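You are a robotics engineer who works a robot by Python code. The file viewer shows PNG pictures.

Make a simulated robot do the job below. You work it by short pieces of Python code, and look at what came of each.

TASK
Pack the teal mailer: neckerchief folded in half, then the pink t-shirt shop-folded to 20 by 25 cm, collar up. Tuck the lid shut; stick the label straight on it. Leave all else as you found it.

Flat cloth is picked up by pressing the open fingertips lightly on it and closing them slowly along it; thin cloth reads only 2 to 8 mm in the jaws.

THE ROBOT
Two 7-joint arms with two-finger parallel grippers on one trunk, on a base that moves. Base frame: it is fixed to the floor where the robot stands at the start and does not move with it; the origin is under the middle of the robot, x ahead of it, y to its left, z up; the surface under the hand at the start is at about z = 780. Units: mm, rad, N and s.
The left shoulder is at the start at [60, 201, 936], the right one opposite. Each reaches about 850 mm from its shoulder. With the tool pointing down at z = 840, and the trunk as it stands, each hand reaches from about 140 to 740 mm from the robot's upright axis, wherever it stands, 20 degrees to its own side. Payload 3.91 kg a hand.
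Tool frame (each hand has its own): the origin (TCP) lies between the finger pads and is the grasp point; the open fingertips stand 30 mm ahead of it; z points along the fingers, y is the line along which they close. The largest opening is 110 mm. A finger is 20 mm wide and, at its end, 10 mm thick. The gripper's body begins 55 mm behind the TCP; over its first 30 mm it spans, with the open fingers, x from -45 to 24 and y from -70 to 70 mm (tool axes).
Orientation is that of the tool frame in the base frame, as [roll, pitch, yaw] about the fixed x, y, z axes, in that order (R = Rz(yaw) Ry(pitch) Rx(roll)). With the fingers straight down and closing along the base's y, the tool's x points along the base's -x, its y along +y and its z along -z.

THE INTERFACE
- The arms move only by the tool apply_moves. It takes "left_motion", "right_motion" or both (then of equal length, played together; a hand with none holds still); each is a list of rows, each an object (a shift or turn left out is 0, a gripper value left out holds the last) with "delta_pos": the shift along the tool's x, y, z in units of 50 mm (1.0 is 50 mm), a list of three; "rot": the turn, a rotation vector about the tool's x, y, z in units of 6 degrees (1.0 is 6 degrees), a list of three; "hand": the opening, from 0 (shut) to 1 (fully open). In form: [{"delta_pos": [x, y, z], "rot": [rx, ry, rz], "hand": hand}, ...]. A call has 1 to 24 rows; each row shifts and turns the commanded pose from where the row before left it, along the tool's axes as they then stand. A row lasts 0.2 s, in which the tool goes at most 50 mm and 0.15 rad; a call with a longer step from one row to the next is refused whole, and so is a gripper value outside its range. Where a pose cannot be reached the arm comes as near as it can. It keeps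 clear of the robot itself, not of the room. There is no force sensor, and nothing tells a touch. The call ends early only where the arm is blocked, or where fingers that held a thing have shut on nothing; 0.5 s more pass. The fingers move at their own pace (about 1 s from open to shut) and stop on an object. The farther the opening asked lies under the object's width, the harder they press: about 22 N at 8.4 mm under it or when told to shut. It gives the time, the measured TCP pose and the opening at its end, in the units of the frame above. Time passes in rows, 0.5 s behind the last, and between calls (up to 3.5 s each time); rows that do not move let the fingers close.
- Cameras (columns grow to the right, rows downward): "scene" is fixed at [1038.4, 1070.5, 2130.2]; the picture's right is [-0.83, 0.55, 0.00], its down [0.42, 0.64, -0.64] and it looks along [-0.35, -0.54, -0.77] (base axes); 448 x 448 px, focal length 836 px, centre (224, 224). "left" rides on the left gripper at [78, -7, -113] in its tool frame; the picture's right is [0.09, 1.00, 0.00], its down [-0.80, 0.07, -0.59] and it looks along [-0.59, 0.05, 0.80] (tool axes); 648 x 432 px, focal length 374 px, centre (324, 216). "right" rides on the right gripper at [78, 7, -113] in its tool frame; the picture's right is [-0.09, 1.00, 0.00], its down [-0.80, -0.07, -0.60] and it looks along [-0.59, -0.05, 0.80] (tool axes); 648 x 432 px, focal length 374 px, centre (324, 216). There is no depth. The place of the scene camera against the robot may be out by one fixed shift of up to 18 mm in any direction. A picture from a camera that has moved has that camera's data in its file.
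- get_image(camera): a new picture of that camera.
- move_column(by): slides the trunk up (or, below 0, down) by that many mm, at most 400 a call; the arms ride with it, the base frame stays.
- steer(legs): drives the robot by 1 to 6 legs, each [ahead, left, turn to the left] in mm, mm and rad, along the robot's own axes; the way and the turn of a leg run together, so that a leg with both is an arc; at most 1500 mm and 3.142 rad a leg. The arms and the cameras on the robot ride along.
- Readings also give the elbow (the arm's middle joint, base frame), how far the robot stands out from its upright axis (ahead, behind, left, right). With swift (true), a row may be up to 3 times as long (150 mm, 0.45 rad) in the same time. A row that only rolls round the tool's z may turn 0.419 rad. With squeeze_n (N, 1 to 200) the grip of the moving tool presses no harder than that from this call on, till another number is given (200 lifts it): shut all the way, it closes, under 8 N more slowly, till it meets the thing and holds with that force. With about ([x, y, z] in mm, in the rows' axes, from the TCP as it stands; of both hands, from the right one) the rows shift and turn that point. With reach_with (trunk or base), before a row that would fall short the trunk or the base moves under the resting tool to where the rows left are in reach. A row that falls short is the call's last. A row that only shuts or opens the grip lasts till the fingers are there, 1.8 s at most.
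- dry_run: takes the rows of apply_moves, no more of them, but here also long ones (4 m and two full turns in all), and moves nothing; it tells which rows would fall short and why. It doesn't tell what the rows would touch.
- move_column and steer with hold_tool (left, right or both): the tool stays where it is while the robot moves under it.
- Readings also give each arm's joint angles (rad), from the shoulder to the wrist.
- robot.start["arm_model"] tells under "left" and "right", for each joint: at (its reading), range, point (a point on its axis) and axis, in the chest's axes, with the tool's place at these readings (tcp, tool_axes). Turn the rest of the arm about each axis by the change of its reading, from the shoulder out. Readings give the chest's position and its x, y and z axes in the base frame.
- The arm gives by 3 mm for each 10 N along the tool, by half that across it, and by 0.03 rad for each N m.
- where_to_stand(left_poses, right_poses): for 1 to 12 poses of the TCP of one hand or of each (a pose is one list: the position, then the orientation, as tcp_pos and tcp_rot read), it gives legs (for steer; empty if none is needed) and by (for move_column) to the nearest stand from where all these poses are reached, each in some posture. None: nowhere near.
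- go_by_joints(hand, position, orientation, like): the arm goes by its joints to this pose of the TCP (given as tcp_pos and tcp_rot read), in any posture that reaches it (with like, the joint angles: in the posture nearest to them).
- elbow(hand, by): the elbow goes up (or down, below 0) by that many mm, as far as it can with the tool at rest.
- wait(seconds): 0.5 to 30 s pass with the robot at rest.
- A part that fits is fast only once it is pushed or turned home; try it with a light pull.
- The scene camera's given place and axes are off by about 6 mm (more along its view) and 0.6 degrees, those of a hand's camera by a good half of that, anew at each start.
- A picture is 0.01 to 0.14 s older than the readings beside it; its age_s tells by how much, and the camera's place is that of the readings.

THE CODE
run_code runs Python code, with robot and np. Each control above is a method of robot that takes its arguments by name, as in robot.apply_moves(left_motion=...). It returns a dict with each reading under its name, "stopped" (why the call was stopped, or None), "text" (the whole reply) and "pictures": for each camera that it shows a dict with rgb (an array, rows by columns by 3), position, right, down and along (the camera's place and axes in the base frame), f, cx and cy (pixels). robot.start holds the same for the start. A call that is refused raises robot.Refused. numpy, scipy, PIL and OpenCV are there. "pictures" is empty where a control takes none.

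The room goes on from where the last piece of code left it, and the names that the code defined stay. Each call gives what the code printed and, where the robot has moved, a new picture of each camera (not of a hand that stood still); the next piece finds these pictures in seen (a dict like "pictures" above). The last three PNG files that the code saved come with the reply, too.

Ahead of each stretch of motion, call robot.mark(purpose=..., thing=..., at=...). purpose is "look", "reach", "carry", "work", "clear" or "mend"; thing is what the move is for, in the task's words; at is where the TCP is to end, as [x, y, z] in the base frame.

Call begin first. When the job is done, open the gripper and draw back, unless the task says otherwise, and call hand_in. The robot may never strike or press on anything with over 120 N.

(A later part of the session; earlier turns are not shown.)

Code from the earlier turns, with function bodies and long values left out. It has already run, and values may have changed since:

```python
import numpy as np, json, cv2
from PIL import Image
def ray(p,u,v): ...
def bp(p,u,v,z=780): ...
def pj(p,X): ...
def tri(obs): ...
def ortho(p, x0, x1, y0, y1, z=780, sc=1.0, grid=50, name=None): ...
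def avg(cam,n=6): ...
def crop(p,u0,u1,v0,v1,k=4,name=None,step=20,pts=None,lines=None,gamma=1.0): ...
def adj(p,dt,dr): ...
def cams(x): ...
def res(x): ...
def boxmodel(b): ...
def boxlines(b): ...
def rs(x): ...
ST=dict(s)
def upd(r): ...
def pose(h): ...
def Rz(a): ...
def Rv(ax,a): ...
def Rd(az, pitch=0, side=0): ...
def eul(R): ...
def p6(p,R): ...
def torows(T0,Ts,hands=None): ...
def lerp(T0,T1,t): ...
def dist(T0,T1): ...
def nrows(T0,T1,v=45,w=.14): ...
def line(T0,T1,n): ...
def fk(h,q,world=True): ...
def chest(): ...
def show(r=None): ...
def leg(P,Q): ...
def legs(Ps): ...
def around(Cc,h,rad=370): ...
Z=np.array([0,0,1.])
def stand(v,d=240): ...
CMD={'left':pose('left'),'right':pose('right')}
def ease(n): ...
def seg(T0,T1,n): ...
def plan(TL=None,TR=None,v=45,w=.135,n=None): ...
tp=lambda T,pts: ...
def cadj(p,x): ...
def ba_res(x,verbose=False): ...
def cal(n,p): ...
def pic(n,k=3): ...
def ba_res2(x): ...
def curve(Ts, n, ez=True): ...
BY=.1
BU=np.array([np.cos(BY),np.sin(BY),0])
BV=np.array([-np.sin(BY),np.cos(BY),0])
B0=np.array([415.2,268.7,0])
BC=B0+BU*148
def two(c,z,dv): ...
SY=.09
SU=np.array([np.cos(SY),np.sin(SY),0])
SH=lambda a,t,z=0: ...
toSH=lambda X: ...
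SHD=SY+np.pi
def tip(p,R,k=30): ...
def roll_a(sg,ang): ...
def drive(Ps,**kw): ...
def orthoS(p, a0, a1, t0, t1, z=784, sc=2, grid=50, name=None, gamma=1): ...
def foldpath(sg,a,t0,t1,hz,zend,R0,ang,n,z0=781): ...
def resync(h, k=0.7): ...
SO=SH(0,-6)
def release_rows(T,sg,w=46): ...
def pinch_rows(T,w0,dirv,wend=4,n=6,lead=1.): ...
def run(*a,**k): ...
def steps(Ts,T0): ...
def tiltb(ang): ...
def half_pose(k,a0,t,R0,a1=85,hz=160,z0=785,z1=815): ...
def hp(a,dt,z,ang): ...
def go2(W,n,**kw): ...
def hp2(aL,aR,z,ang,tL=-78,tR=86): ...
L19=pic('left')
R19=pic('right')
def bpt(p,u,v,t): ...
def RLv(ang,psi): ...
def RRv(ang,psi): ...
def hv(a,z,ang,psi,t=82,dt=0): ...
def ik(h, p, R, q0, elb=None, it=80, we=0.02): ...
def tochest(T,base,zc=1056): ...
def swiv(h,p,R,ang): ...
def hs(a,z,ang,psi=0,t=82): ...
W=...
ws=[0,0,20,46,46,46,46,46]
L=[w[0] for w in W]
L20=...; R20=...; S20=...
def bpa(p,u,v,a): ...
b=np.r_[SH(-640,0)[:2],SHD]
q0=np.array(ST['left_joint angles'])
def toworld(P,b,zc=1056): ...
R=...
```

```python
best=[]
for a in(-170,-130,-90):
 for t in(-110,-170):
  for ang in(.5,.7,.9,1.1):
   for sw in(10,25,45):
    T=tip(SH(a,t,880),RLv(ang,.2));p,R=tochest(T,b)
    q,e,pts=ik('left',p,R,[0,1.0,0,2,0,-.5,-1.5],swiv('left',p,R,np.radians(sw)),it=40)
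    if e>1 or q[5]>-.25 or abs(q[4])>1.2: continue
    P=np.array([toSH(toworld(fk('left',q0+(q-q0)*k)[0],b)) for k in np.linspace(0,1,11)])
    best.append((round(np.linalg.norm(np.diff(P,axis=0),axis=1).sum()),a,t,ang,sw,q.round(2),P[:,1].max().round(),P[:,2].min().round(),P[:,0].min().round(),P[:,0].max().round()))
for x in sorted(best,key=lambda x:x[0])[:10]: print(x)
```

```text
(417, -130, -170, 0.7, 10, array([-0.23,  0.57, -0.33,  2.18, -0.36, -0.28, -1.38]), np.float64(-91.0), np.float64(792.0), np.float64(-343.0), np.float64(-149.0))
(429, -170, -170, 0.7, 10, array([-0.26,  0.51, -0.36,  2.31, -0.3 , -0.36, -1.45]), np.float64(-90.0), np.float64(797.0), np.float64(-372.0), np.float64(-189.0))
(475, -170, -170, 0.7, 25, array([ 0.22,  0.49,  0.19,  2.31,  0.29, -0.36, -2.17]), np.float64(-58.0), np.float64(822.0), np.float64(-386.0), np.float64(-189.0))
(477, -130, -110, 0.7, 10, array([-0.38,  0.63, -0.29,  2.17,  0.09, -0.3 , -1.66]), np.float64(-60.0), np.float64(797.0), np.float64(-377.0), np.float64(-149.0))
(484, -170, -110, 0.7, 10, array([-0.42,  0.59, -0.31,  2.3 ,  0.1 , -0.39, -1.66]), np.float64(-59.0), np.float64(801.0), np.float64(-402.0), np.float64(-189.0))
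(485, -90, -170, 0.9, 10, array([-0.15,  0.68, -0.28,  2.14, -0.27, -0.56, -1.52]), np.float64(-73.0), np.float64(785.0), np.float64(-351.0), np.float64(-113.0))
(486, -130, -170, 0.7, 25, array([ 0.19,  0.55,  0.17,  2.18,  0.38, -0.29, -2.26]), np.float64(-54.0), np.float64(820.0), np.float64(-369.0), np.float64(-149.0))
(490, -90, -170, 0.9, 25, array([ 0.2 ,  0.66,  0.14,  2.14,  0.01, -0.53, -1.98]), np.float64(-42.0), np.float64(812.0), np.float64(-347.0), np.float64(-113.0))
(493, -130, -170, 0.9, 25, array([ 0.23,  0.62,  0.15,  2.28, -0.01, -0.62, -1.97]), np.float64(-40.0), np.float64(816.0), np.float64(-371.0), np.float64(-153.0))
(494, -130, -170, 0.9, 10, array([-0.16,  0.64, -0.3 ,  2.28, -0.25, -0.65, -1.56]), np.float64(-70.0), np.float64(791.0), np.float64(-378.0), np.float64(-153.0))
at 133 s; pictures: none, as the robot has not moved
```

```python
robot.mark(purpose="reach",thing="pink t-shirt (folded packet's open end)",at=[float(x) for x in hv(-15,786,1.4,.25,56)[0][0]])
p=SH(-640,0);r=drive([[p[0],p[1],SHD]])
b=np.array(ST['robot x, y, heading'])
T=tip(SH(-130,-160,880),RLv(.9,.2));p,R=tochest(T,b)
q,e,pts=ik('left',p,R,[0,1.0,0,2,0,-.5,-1.5],swiv('left',p,R,np.radians(16)));print(q,e)
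try:
    r=upd(robot.go_by_joints(hand='left',position=[float(x) for x in T[0]],orientation=[float(x) for x in eul(T[1])],like=[float(x) for x in q]));show(r)
    CMD['left']=pose('left')
except robot.Refused as ex: print('refused',ex)
```

```text
stopped: None t 134.3
left [1041.9, -265.6, 901.7] [2.34, -0.002, -1.478] w 46.2 q [0.546, 1.211, 1.138, 2.377, -2.339, 1.545, 0.264] el [1167.0, -555.0, 1110.0]
right [1023.9, -77.8, 900.8] [-2.342, 0.0, 1.665] w 45.5 q [-1.229, 0.995, -0.93, 2.372, 0.01, -0.452, -0.946] el [1303.0, -130.0, 1319.0]
base [1460.7, -127.6, -3.046] chest [1457.5, -130.3, 1054.1] out [470.0, 290.0, 470.0, 290.0]
[-0.05  0.64 -0.12  2.27 -0.11 -0.63 -1.73] 1.7053025658242404e-13
stopped: None t 138.1
left [987.9, -336.9, 897.6] [2.231, 0.124, -1.635] w 46.2 q [-0.086, 0.628, -0.148, 2.285, -0.101, -0.649, -1.717] el [1228.0, -431.0, 1317.0]
right [1023.7, -77.6, 900.6] [-2.342, 0.002, 1.665] w 45.5 q [-1.227, 0.995, -0.929, 2.372, 0.01, -0.454, -0.946] el [1303.0, -130.0, 1319.0]
base [1460.7, -127.6, -3.046] chest [1457.5, -130.2, 1054.4] out [530.0, 290.0, 340.0, 290.0]
at 138 s; pictures: scene, right, left
```

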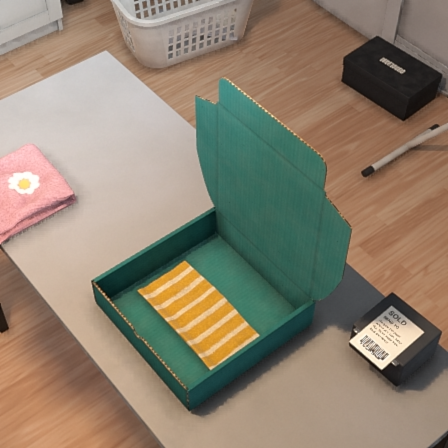

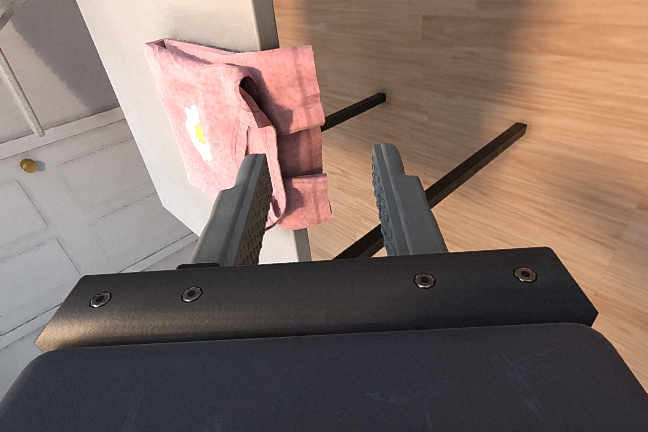

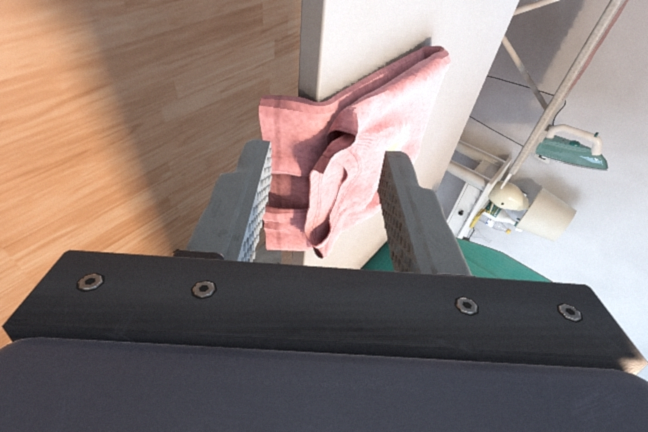

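```python
L21=pic('left');R21=pic('right')
crop(R21,190,370,30,250,6,'a.png',gamma=1.1,step=10);crop(L21,230,410,70,270,6,'b.png',gamma=1.3,step=10)
```

```text
at 138 s; pictures: a.png, b.png
```

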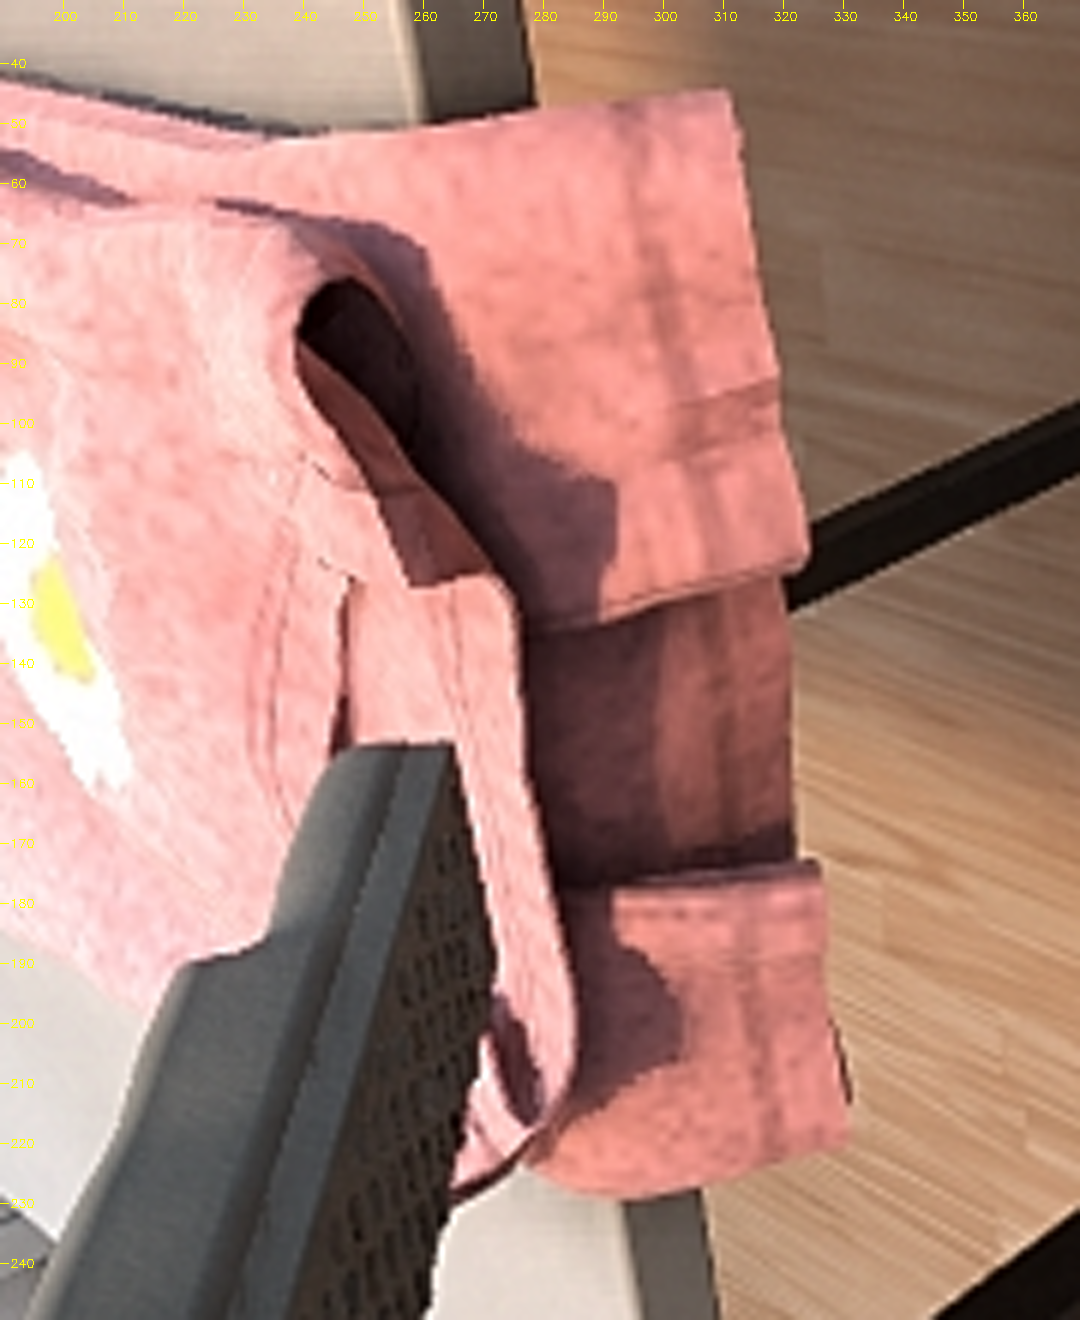

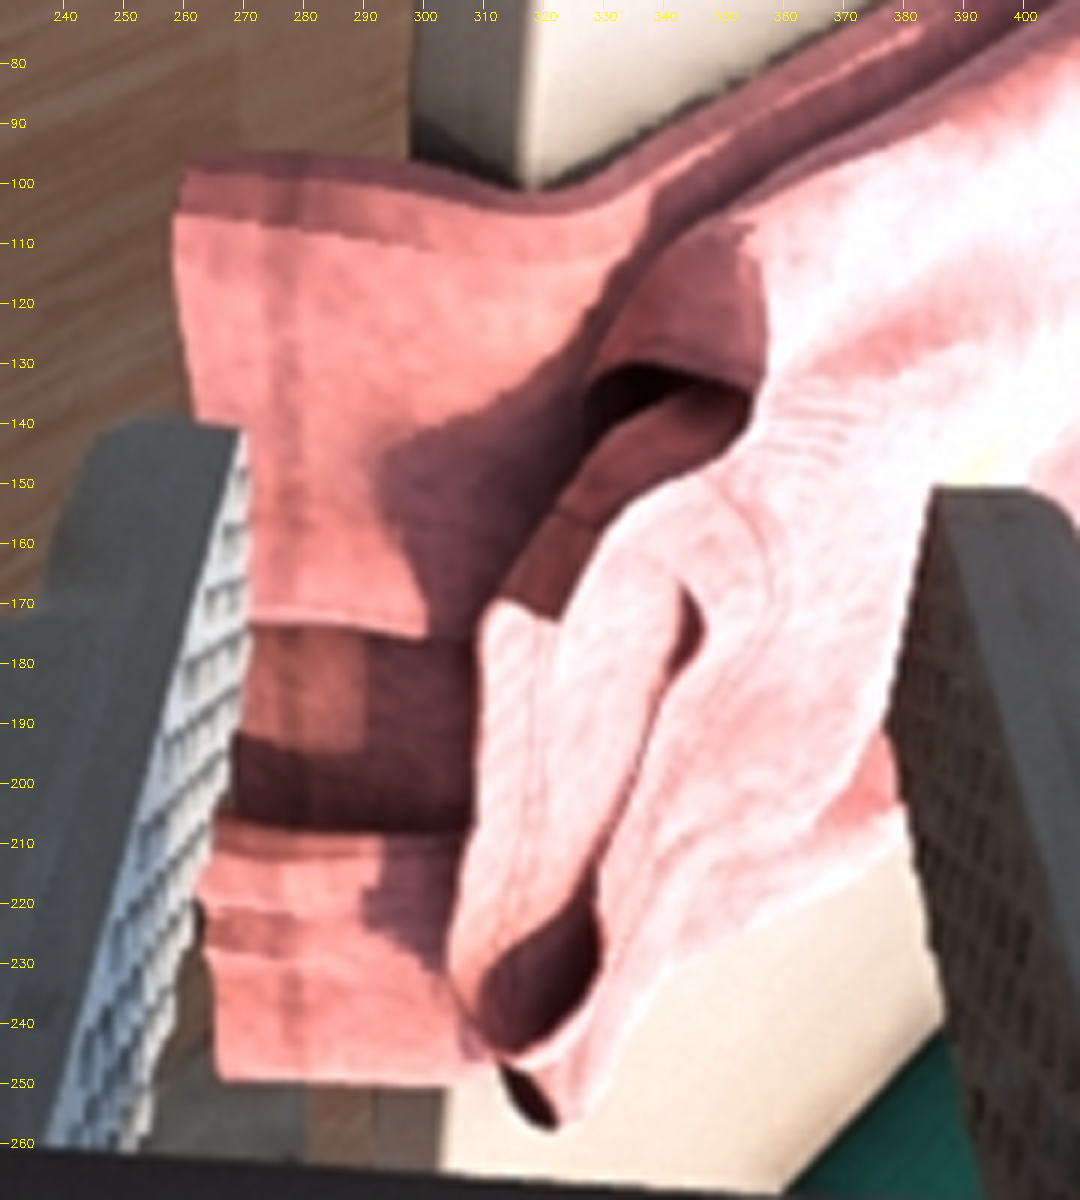

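```python
for n,o in {'hemR':[(R21,311,44.5),(L21,266,249)],'hemL':[(R21,331,219),(L21,260,98)],'tipR':[(R21,258,127),(L21,313,244)],'tipL':[(R21,279,217),(L21,322.5,173)],'backR':[(R21,275,130),(L21,304,228)],'backL':[(R21,285,203),(L21,310,172)],'flapR':[(R21,324,122),(L21,264,211)]}.items():
    X,e=tri(o);print(n,toSH(X).round(),e)
print('edge',toSH(bp(R21,259,40,780)),toSH(bp(R21,294,245,780)),toSH(bp(L21,316.5,85,780)),toSH(bp(L21,303.5,258,780)))
print('under',bpa(R21,278,40,-11),bpa(L21,298,85,-11))
for psi in(.2,.3):
  for ang in(1.35,1.5):
    W=[hv(-120,820,1.15,psi,90),hv(-95,775,ang,psi,56),hv(-30,770,ang,psi,55),hv(-14,787,ang,psi,55),hv(0,850,ang-.2,psi,55)]
    print(psi,ang);run([w[0] for w in W],[w[1] for w in W],dry=True)
```

```text
hemR [-44. 102. 748.] [array([0., 0.]), array([-0., -0.])]
hemL [-38. -94. 740.] [array([-0.9, -0. ]), array([-1.4, -0.1])]
tipR [-34.  46. 810.] [array([ 0.6, -0.1]), array([0.5, 0.1])]
tipL [-35. -53. 809.] [array([-1.5,  0.2]), array([-1.8, -0.3])]
backR [-32.  36. 792.] [array([-0.9,  0.1]), array([-0.8, -0.1])]
backL [-32. -44. 795.] [array([-0.2,  0. ]), array([-0.2, -0. ])]
flapR [-47.  32. 747.] [array([-2.5,  0.1]), array([-2.3, -0.1])]
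edge [-14.03 109.35 780.  ] [ -13.38 -122.46  780.  ] [ -13.52 -113.92  780.  ] [-10.31 124.11 780.  ]
under [-11. 105. 758.] [ -11. -104.  758.]
0.2 1.35
every row is in reach
0.2 1.5
every row is in reach
0.3 1.35
every row is in reach
0.3 1.5
every row is in reach
at 138 s; pictures: scene
```

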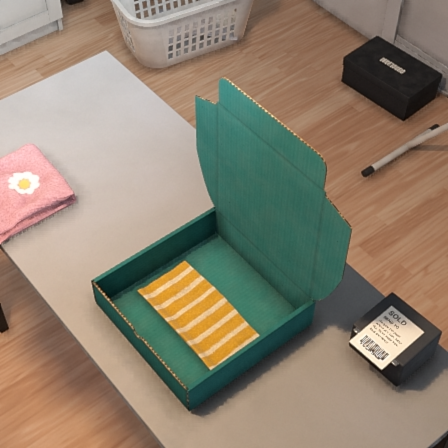

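```python
def low(a,z,w,ang=1.5,psi=.25,tL=-56,tR=50):
    # poses for which the lower pad's tip edge is at (a,z) with opening w
    o=[]
    for t,R in((tL,RLv(ang,psi)),(tR,RRv(ang,psi))):
        up=R[:,1]*np.sign(R[2,1]);o.append(tip(SH(a,t,z)+up*w/2,R))
    return o
W=[(tip(SH(-115,-105,815),RLv(1.25,.23)),tip(SH(-130,70,815),RRv(1.25,.2))),low(-72,724,100)]
L=curve([CMD['left']]+[w[0] for w in W],9);R=curve([CMD['right']]+[w[1] for w in W],9)
print(steps(L,CMD['left']),steps(R,CMD['right']))
if run(L,R,dry=True):
    r=run(L,R,100,100,frm='cmd')
```

```text
[(10, 0.04), (20, 0.08), (20, 0.08), (20, 0.08), (20, 0.08), (21, 0.07), (24, 0.07), (26, 0.07), (14, 0.04)] [(7, 0.05), (15, 0.09), (17, 0.09), (19, 0.09), (21, 0.09), (22, 0.09), (27, 0.09), (31, 0.09), (16, 0.05)]
every row is in reach
stopped: None t 141.1
left [923.4, -239.7, 776.6] [1.641, 0.014, -1.731] w 100.3 q [-0.089, 1.489, -0.101, 1.829, -0.15, -1.607, -1.824] el [1082.0, -348.0, 1091.0]
right [913.0, -119.9, 775.8] [-1.642, 0.019, 1.913] w 100.1 q [-0.805, 1.834, -0.761, 1.831, 0.468, -1.464, -0.972] el [1179.0, -206.0, 1053.0]
base [1460.7, -127.6, -3.046] chest [1456.7, -130.0, 1054.4] out [580.0, 290.0, 290.0, 300.0]
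left err [0.2 0.2 0.7] 0.004
right err [ 0.6 -0.3 -0.1] 0.004
at 141 s; pictures: scene, right, left
```

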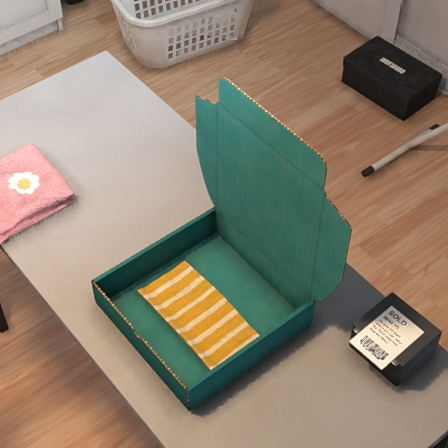

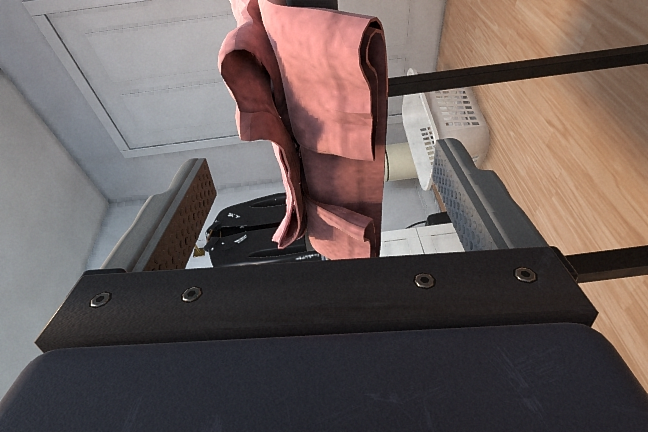

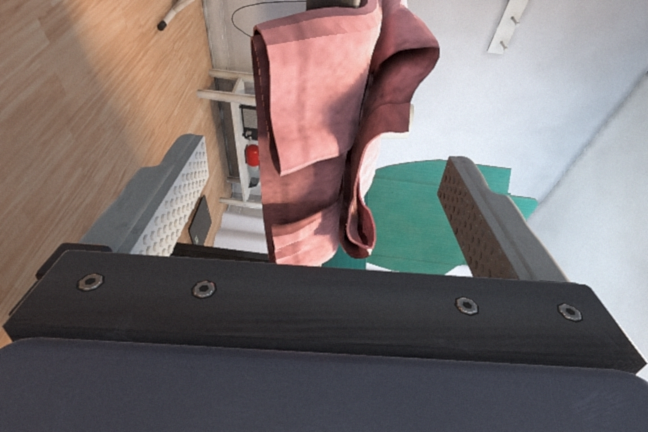

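```python
L22=pic('left');R22=pic('right')
for a in(-30,-36,-42): print(a,'R',bpa(R22,388,80,a),bpa(R22,385,170,a),'L',bpa(L22,256,70,a),bpa(L22,261,170,a))
for a in(-10,-25): print('top',bpa(R22,219,62,a),bpa(L22,439,50,a))
X,e=tri([(R22,241,140),(L22,362,255)]);print('tipR',toSH(X).round(),e)
X,e=tri([(R22,280,246),(L22,409,132)]);print('tipL',toSH(X).round(),e)
print(toSH(bp(R22,337,3,760)),toSH(bp(L22,307,3,760)))
```

```text
-30 R [-30.  65. 735.] [-30.   4. 733.] L [-30. -74. 737.] [-30. -11. 737.]
-36 R [-36.  69. 736.] [-36.  10. 735.] L [-36. -78. 739.] [-36. -17. 738.]
-42 R [-42.  73. 737.] [-42.  16. 736.] L [-42. -81. 740.] [-42. -23. 740.]
top [-10.  75. 817.] [-10. -85. 820.]
top [-25.  83. 813.] [-25. -92. 816.]
tipR [-40.  49. 809.] [array([ 4.3, -1.2]), array([3.1, 1. ])]
tipL [-35. -55. 811.] [array([-2.2,  0.7]), array([-3.3, -0.9])]
[-53.81 112.68 760.  ] [ -37.5  -108.18  760.  ]
at 141 s; pictures: none, as the robot has not moved
```

```python
pts=[(-55,722),(-30,722),(-10,722),(0,725),(0,733),(-7,739),(-13,745),(-20,755),(-25,766),(-26,775),(-21,778),(-16,779)]
W=[low(a,z,108) for a,z in pts]
robot.mark(purpose="reach",thing="pink t-shirt (folded packet's open end)",at=[float(x) for x in W[-1][1][0]])
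L=[w[0] for w in W];R=[w[1] for w in W]
if run(L,R,dry=True):
    r=run(L,R,108,108,frm='cmd')
```

```text
every row is in reach
stopped: None t 143.9
left [867.8, -244.9, 835.7] [1.641, 0.016, -1.731] w 108.5 q [-0.124, 1.306, -0.089, 1.794, -0.131, -1.389, -1.806] el [1095.0, -358.0, 1152.0]
right [856.2, -125.0, 834.9] [-1.644, 0.019, 1.913] w 108.0 q [-0.803, 1.679, -0.88, 1.794, 0.321, -1.3, -0.944] el [1171.0, -195.0, 1103.0]
base [1460.7, -127.6, -3.046] chest [1456.5, -130.1, 1054.3] out [640.0, 290.0, 290.0, 300.0]
left err [0.6 0.1 0.8] 0.002
right err [-0.1 -0.4 -0. ] 0.006
at 144 s; pictures: scene, right, left
```

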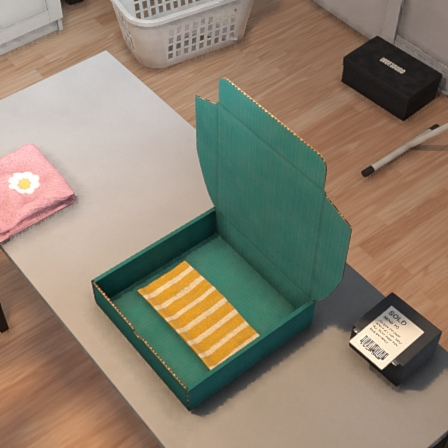

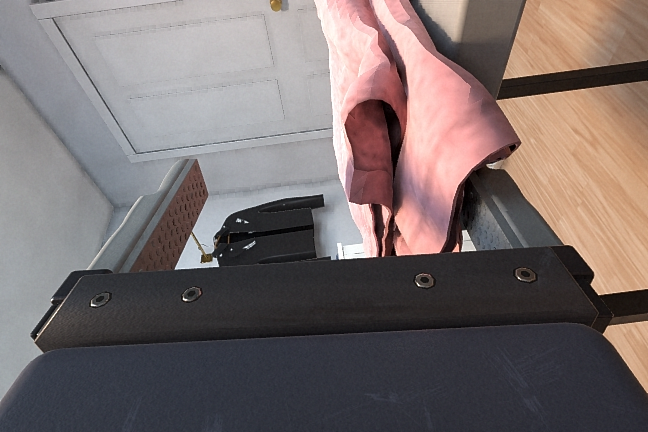

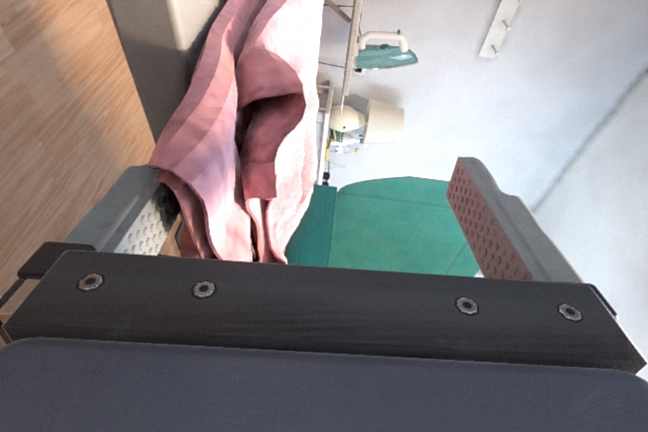

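```python
show()
L23=pic('left');R23=pic('right')
for t in(44,49,54): print('tipR',bpt(R23,349,202,t),'hem',bpt(R23,462,235,t))
for t in(-50,-55,-60): print('tipL',bpt(L23,276,197,t),'hem',bpt(L23,192,235,t))
print('edge',toSH(bp(R23,463,20,780)),toSH(bp(L23,173,20,780)))
for h in CMD:
    T=pose(h);up=T[1][:,1]*np.sign(T[1][2,1]);print(h,toSH(T[0]+30*T[1][:,2]-up*54).round(1))
```

```text
left [867.8, -244.9, 835.7] [1.641, 0.016, -1.731] w 108.5 q [-0.124, 1.306, -0.089, 1.794, -0.131, -1.389, -1.806] el [1095.0, -358.0, 1152.0]
right [856.2, -125.0, 834.9] [-1.644, 0.019, 1.913] w 108.0 q [-0.803, 1.679, -0.88, 1.794, 0.321, -1.3, -0.944] el [1171.0, -195.0, 1103.0]
base [1460.7, -127.6, -3.046] chest [1456.5, -130.1, 1054.3] out [640.0, 290.0, 290.0, 300.0]
tipR [-30.  44. 822.] hem [-55.  44. 780.]
tipR [-34.  49. 822.] hem [-58.  49. 782.]
tipR [-39.  54. 823.] hem [-61.  54. 784.]
tipL [-27. -50. 815.] hem [-52. -50. 787.]
tipL [-32. -55. 816.] hem [-55. -55. 789.]
tipL [-36. -60. 816.] hem [-58. -60. 791.]
edge [-15.76 110.11 780.  ] [ -12.21 -110.27  780.  ]
left [-16.7 -56.1 779.7]
right [-16.1  49.5 778.9]
at 144 s; pictures: none, as the robot has not moved
```

```python
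seq=[(-17,788,108,108),(-13,795,108,108),(-4,795,108,108),(-4,795,108,92),(-4,795,92,76),(-4,795,76,60),(-4,795,60,44),(-4,795,44,28),(-4,795,28,12),(-4,795,14,0),(-4,795,8,0),(-4,795,8,0)]
W=[low(a,z,w) for a,z,w,_ in seq];ws=[x[3] for x in seq]
robot.mark(purpose="work",thing="pink t-shirt (grip the folded packet)",at=[float(x) for x in W[-1][1][0]])
L=[w[0] for w in W];R=[w[1] for w in W]
if run(L,R,dry=True):
    r=run(L,R,ws,ws,frm='cmd')
```

```text
every row is in reach
stopped: None t 147.7
left [859.2, -245.9, 801.7] [1.644, 0.021, -1.733] w 6.2 q [-0.091, 1.401, -0.093, 1.695, -0.157, -1.384, -1.796] el [1087.0, -358.0, 1119.0]
right [848.5, -125.5, 800.3] [-1.641, 0.017, 1.915] w 5.1 q [-0.75, 1.765, -0.862, 1.695, 0.363, -1.304, -0.967] el [1161.0, -191.0, 1072.0]
base [1460.7, -127.6, -3.046] chest [1456.5, -130.1, 1054.6] out [640.0, 290.0, 290.0, 300.0]
left err [ 0.5 -0.2  0.7] 0.006
right err [ 0.6 -0.1 -0.7] 0.005
at 148 s; pictures: scene, right, left
```

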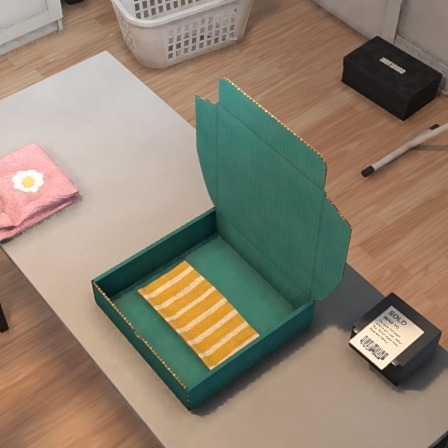

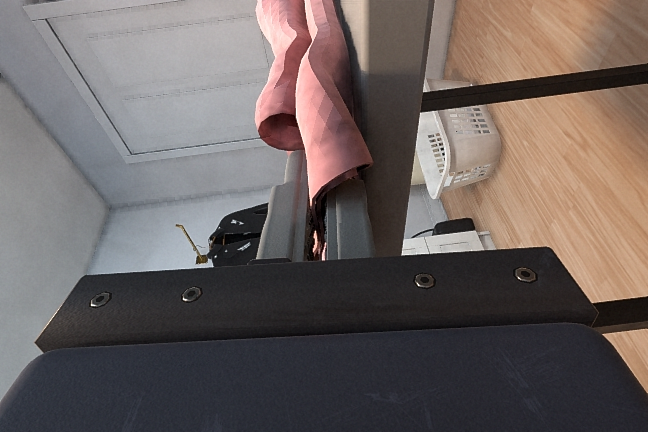

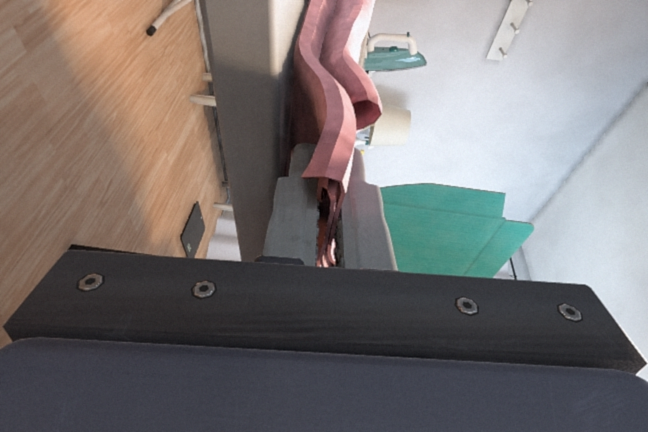

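```python
L24=pic('left',5);R24=pic('right',5)
Image.fromarray(np.hstack([crop(L24,270,410,70,270,5,gamma=1.),crop(R24,240,380,70,270,5,gamma=.8)])).save('a.png')
S24=pic('scene',6)
X,e=tri([(R21,200,133),(S20,24,183.5)]);print(toSH(X).round(),e)
print(toSH(bp(S24,28,181,X[2])).round())
crop(S24,0,160,110,280,6,'b.png',gamma=1.2)
```

```text
[109.  -1. 804.] [array([-0.7,  1.8]), array([0.5, 0.8])]
[120.  -5. 804.]
at 148 s; pictures: a.png, b.png
```

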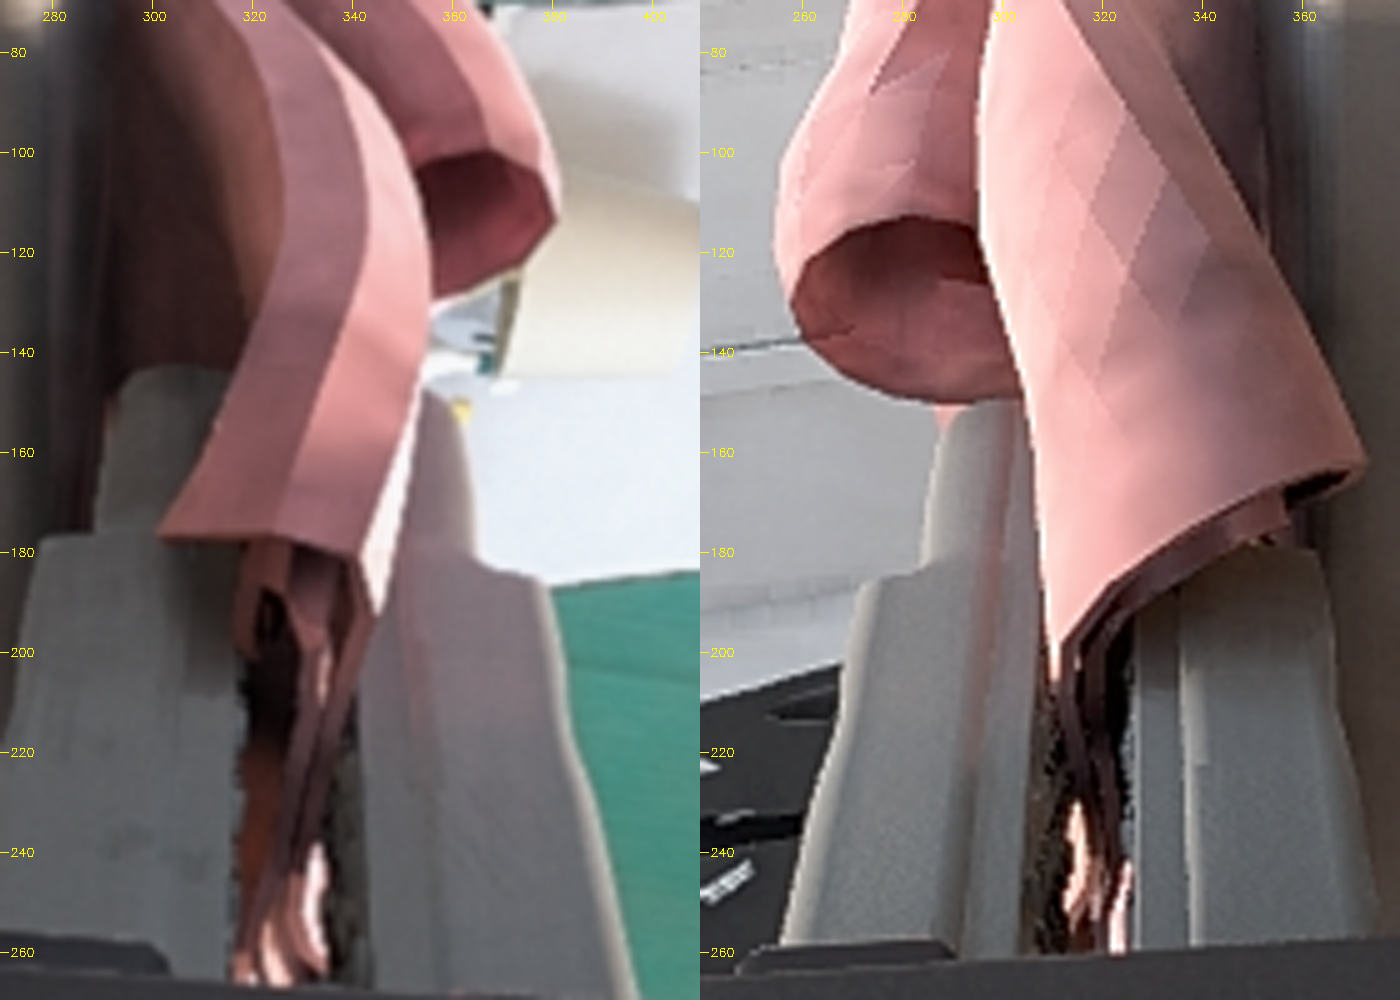

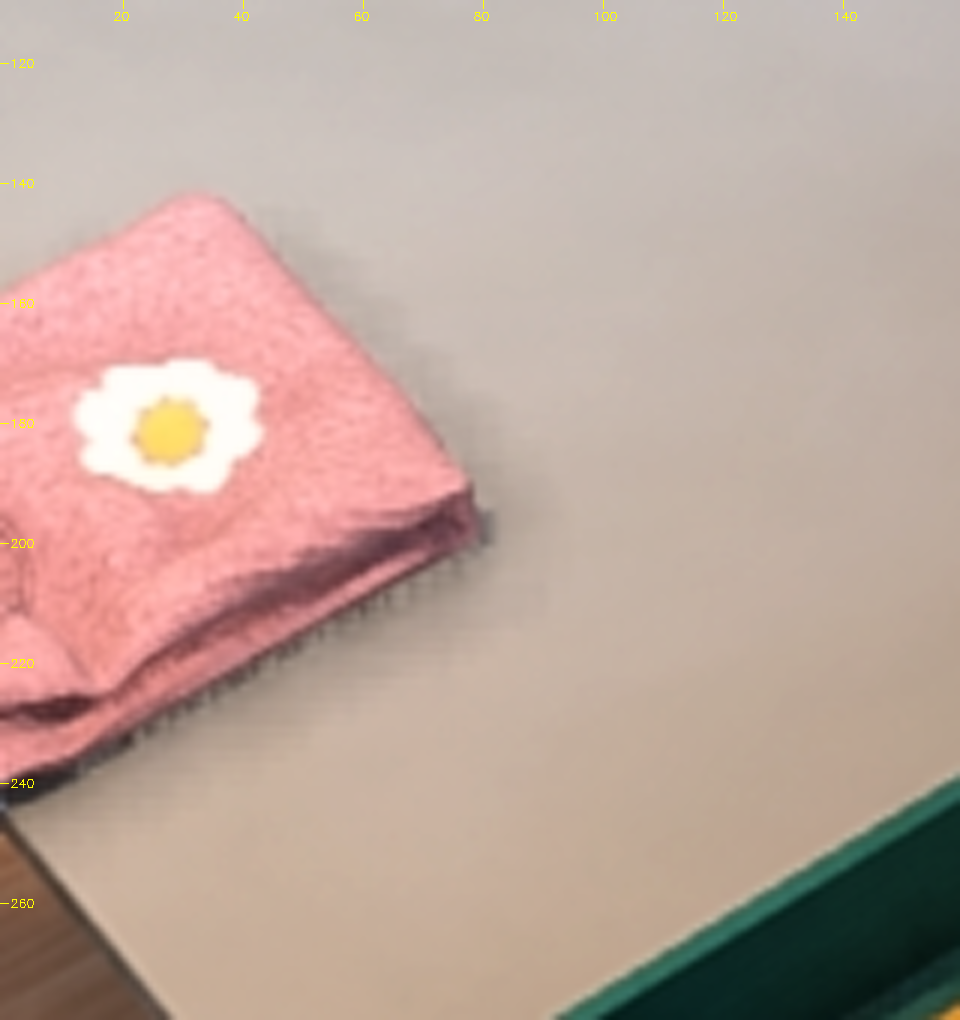

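```python
def pk(a,z,ang,psi=.25): return tip(SH(a,-56,z),RLv(ang,psi)),tip(SH(a,50,z),RRv(ang,psi))
robot.mark(purpose="carry",thing="pink t-shirt (folded)",at=[float(x) for x in BC+BU*80+Z*860])
W=[pk(-3,830,1.43),pk(10,880,1.22),pk(35,930,.98),pk(55,965,.8)]
L=curve([CMD['left']]+[w[0] for w in W],10);R=curve([CMD['right']]+[w[1] for w in W],10)
if run(L,R,dry=True):
    r=run(L,R,frm='cmd')
    S25=pic('scene',6);crop(S25,0,160,70,270,5,'b.png',gamma=1.2)
```

```text
every row is in reach
stopped: None t 150.6
left [791.6, -251.0, 985.8] [2.325, 0.173, -1.663] w 5.9 q [-0.445, 0.829, -0.339, 1.461, 0.291, 0.136, -1.791] el [1192.0, -334.0, 1306.0]
right [780.5, -130.1, 984.9] [-2.325, 0.176, 1.847] w 5.1 q [-0.091, 0.808, 0.206, 1.466, -1.227, 0.281, -0.539] el [1133.0, 102.0, 1281.0]
base [1460.8, -127.6, -3.046] chest [1456.2, -129.5, 1054.1] out [710.0, 290.0, 290.0, 330.0]
left err [-0.6  0.7  0.5] 0.001
right err [-0.8  1.3 -0.4] 0.006
at 151 s; pictures: scene, right, left, b.png
```

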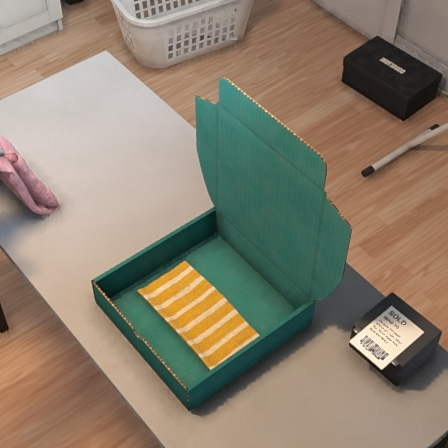

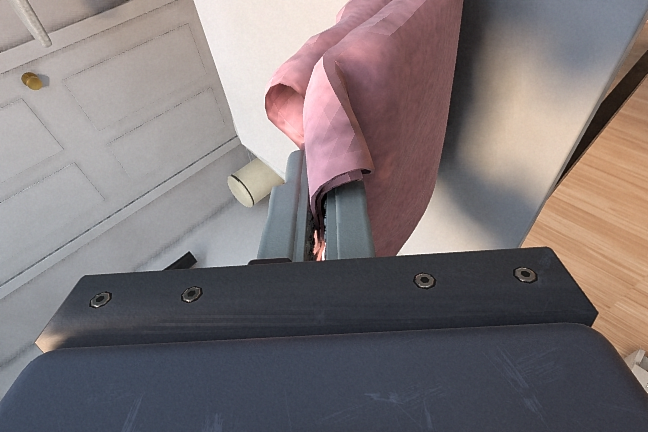

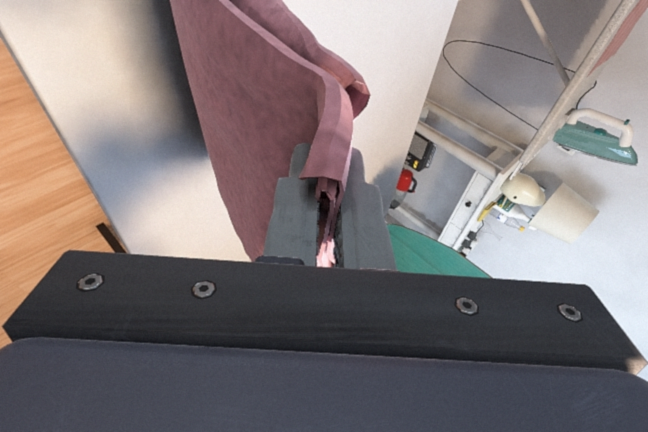

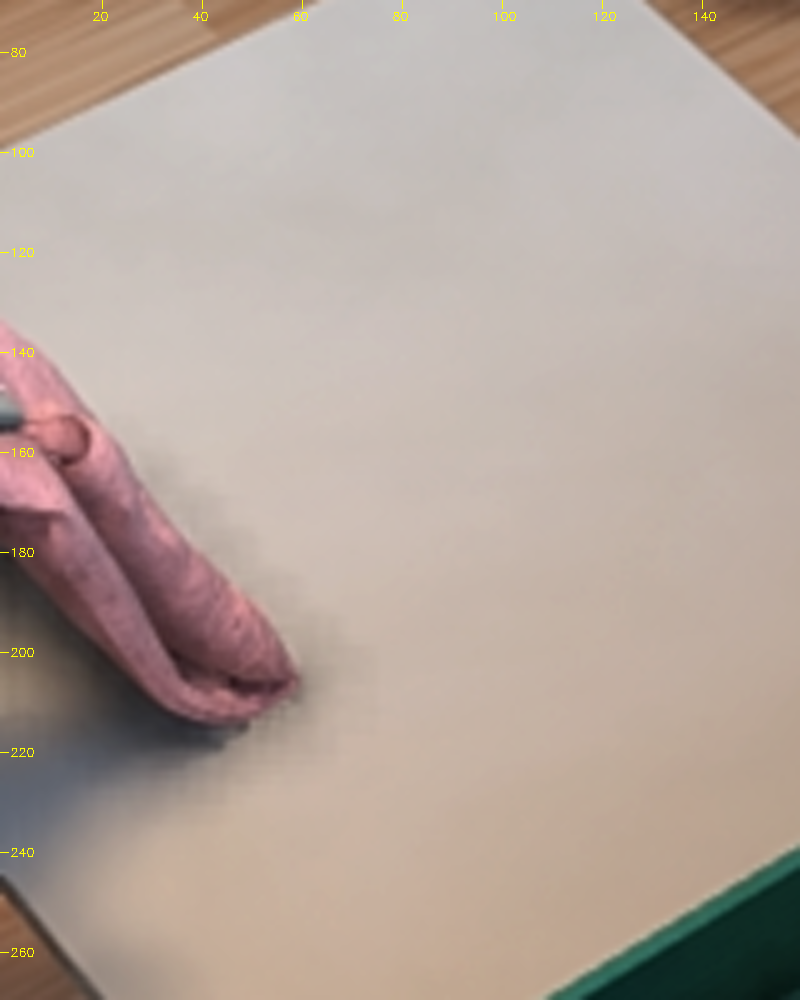

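```python
W=[pk(62,1020,.66),pk(62,1085,.58)]
L=curve([CMD['left']]+[w[0] for w in W],6);R=curve([CMD['right']]+[w[1] for w in W],6)
if run(L,R,dry=True):
    r=run(L,R,frm='cmd')
    S26=pic('scene',6);crop(S26,0,160,70,270,5,'b.png',gamma=1.2)
```

```text
every row is in reach
stopped: None t 152.7
left [779.7, -251.8, 1109.6] [2.546, 0.208, -1.621] w 5.9 q [-0.559, 0.82, -0.541, 1.007, 0.264, 0.852, -1.593] el [1205.0, -311.0, 1316.0]
right [769.5, -131.9, 1108.7] [-2.546, 0.211, 1.805] w 4.8 q [-0.024, 0.822, 0.583, 1.021, -0.799, 0.956, -1.079] el [1127.0, 115.0, 1273.0]
base [1460.7, -127.6, -3.046] chest [1456.1, -129.4, 1054.3] out [720.0, 290.0, 300.0, 360.0]
left err [-0.6  1.   0.3] 0.001
right err [ 0.1  0.6 -0.6] 0.006
at 153 s; pictures: scene, right, left, b.png
```

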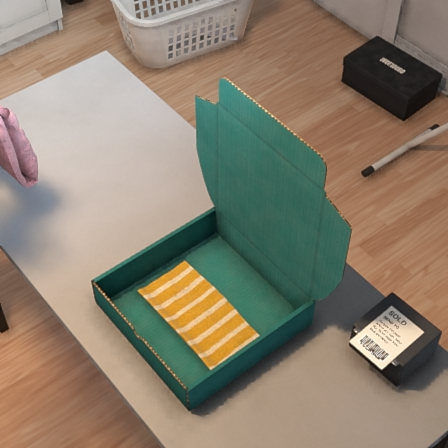

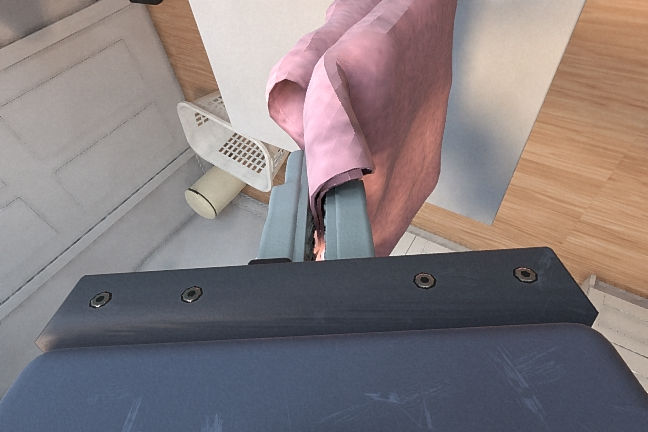

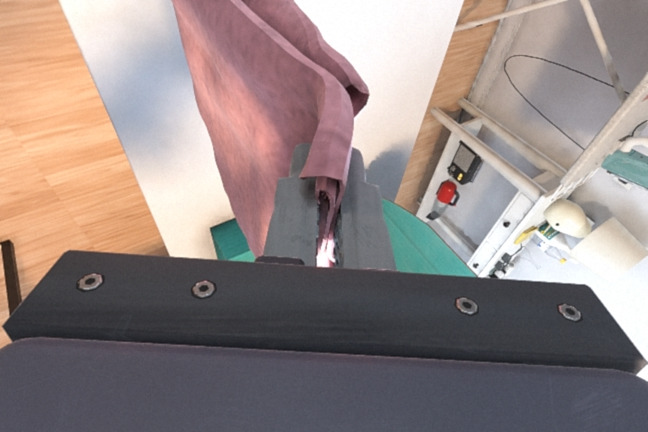

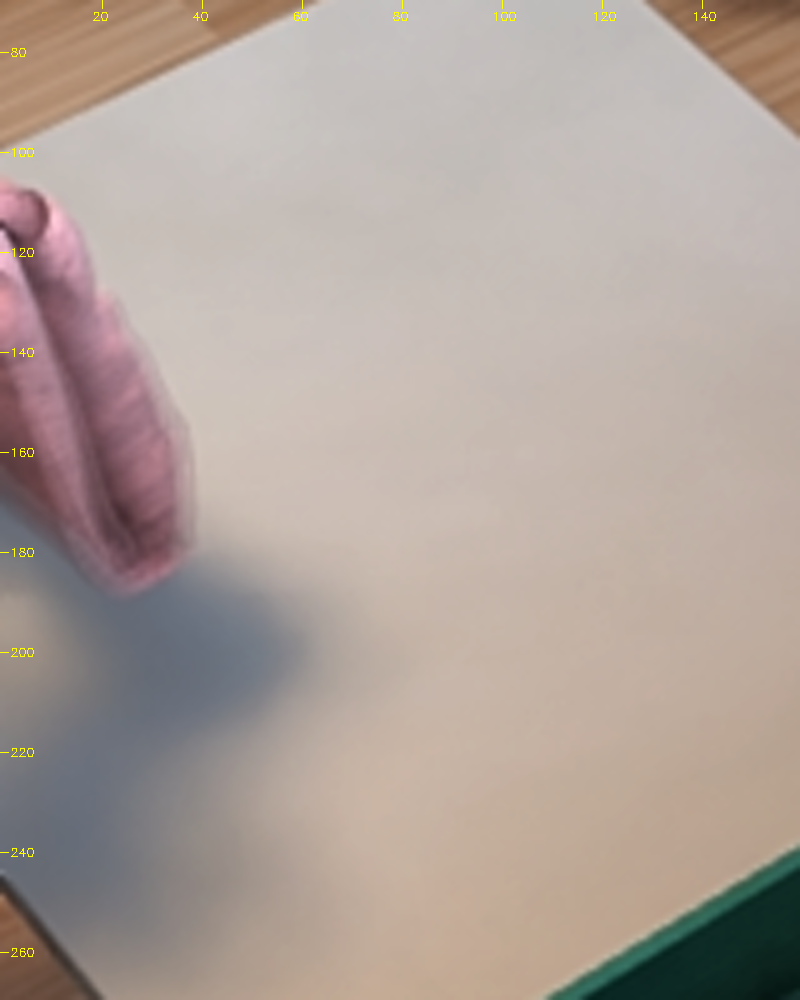

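```python
bot=bpt(S26,25,188,92);print('bottom',bot)
toB=lambda X: np.array([(np.array(X)-B0)@BU,(np.array(X)-B0)@BV,X[2]])
BX=lambda u,v,z=0: B0+BU*u+BV*v+Z*z
tipsm=sum(pose(h)[0]+30*pose(h)[1][:,2] for h in CMD)/2
b=np.array(ST['robot x, y, heading']);rel=Rz(-b[2])@(tipsm-np.r_[b[:2],0]);print(rel)
hd=BY+np.pi;pb=BX(105,0)-Rz(hd)@(rel*[1,1,0]);print(pb)
if bot[2]>864:
    r=drive([[pb[0],pb[1],hd]])
    for h in CMD: print(h,toB(pose(h)[0]+30*pose(h)[1][:,2]).round(1))
    S27=pic('scene',2);crop(S27,100,340,100,380,4,'b.png')
```

```text
bottom [ 75.  92. 897.]
[ 705.03   -1.55 1084.86]
[1221.34  348.02    0.  ]
stopped: None t 157.4
left [541.0, 220.7, 1109.9] [2.546, 0.208, -1.613] w 5.9 q [-0.56, 0.82, -0.541, 1.011, 0.264, 0.85, -1.593] el [967.0, 166.0, 1316.0]
right [530.3, 340.8, 1109.3] [-2.543, 0.211, 1.813] w 4.8 q [-0.024, 0.819, 0.583, 1.026, -0.801, 0.953, -1.075] el [885.0, 592.0, 1273.0]
base [1218.3, 351.7, -3.039] chest [1216.1, 349.2, 1054.2] out [720.0, 290.0, 300.0, 360.0]
left [ 104.4  -52.9 1085.6]
right [ 105.7   52.7 1085.1]
at 158 s; pictures: scene, right, left, b.png
```

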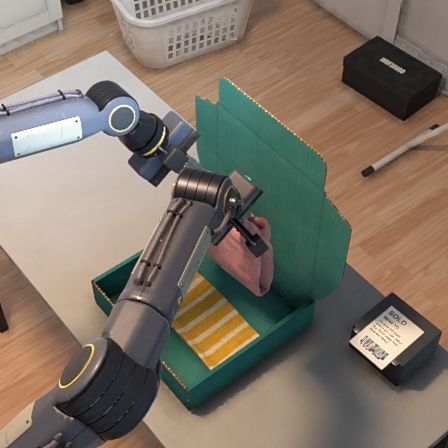

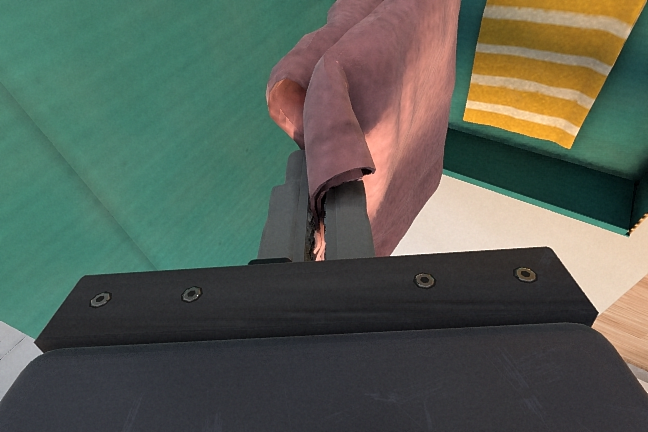

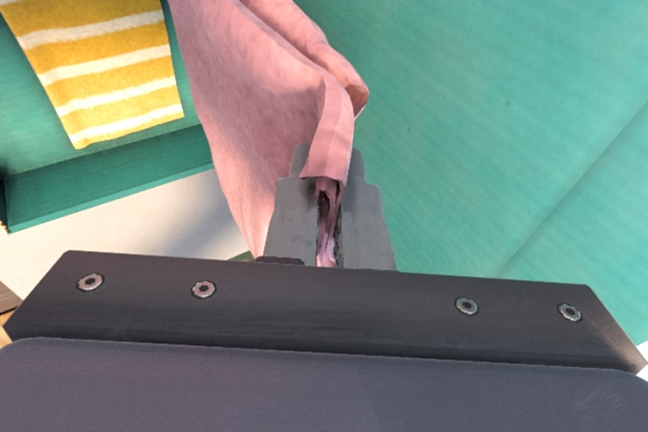

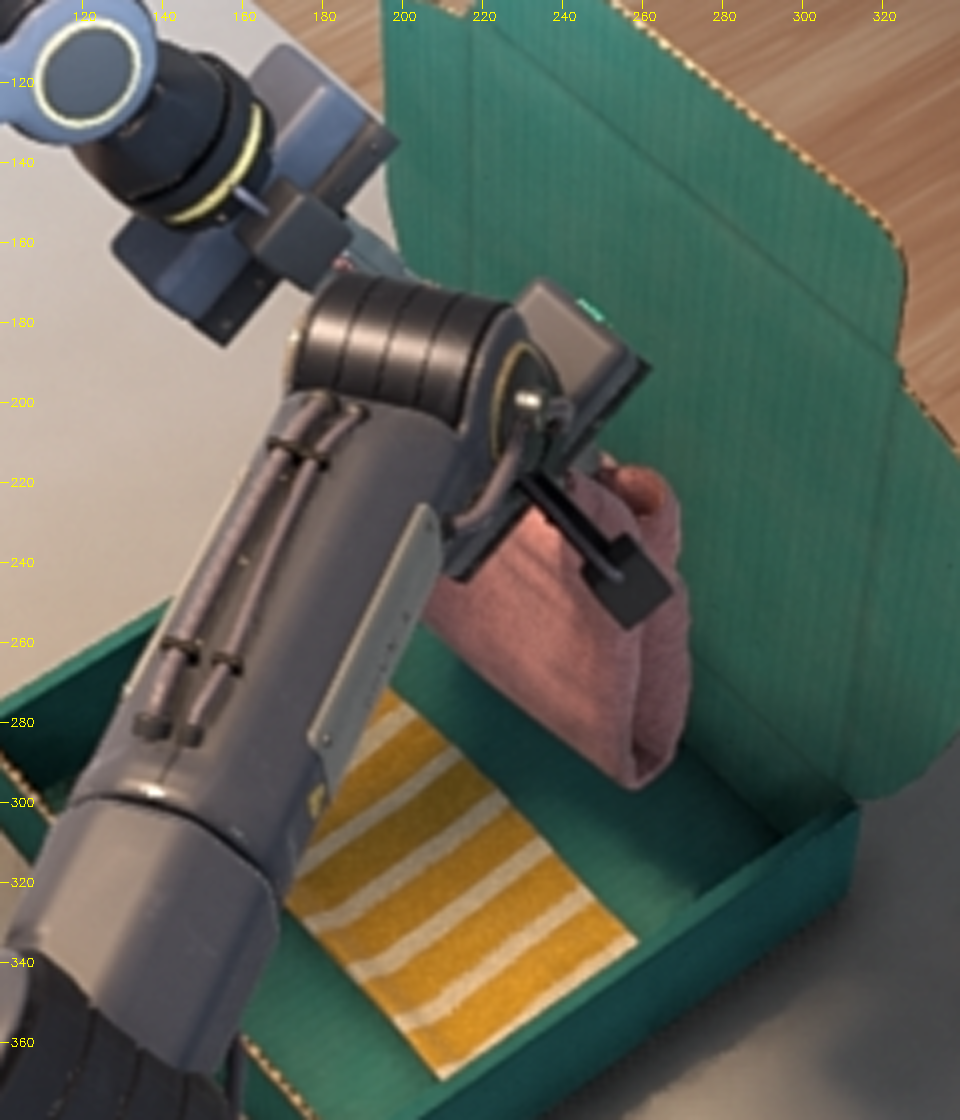

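```python
L27=pic('left',2);R27=pic('right',2)
print('neckerchief from R',toB(bp(R27,464,121,786)).round(),toB(bp(R27,570,149,786)).round(),'from L',toB(bp(L27,184,117,786)).round(),toB(bp(L27,76,149,786)).round())
print('before',[toB(np.array(p+[786.])).round() for p in([528,160],[646,174],[503,399],[621,412])])
print('front corner',toB(bp(R27,630,235,855)).round(),toB(bp(L27,9,232,855)).round())
DB=Rz(BY-SY)
def pb_(u,z,ang,psi=.25,v=53): return tip(BX(u,-v,z),DB@RLv(ang,psi)),tip(BX(u,v,z),DB@RRv(ang,psi))
W=[pb_(75,1040,.56),pb_(54,995,.55),pb_(58,972,.55),pb_(90,960,.56),pb_(130,941,.58),pb_(174,903,.61),pb_(200,868,.64),pb_(213,842,.65)]
L=curve([CMD['left']]+[w[0] for w in W],18);R=curve([CMD['right']]+[w[1] for w in W],18)
W2=[pb_(230,850,.67),pb_(255,866,.67),pb_(270,910,.6)]
run(L+[w[0] for w in W2],R+[w[1] for w in W2],dry=True)
```

```text
neckerchief from R [ 105. -120.  786.] [ 222. -119.  786.] from L [ 99. 124. 786.] [218. 128. 786.]
before [array([ 101., -119.,  786.]), array([ 220., -117.,  786.]), array([100., 121., 786.]), array([219., 122., 786.])]
front corner [ 298. -146.  855.] [295. 147. 855.]
every row is in reach
at 159 s; pictures: scene
```

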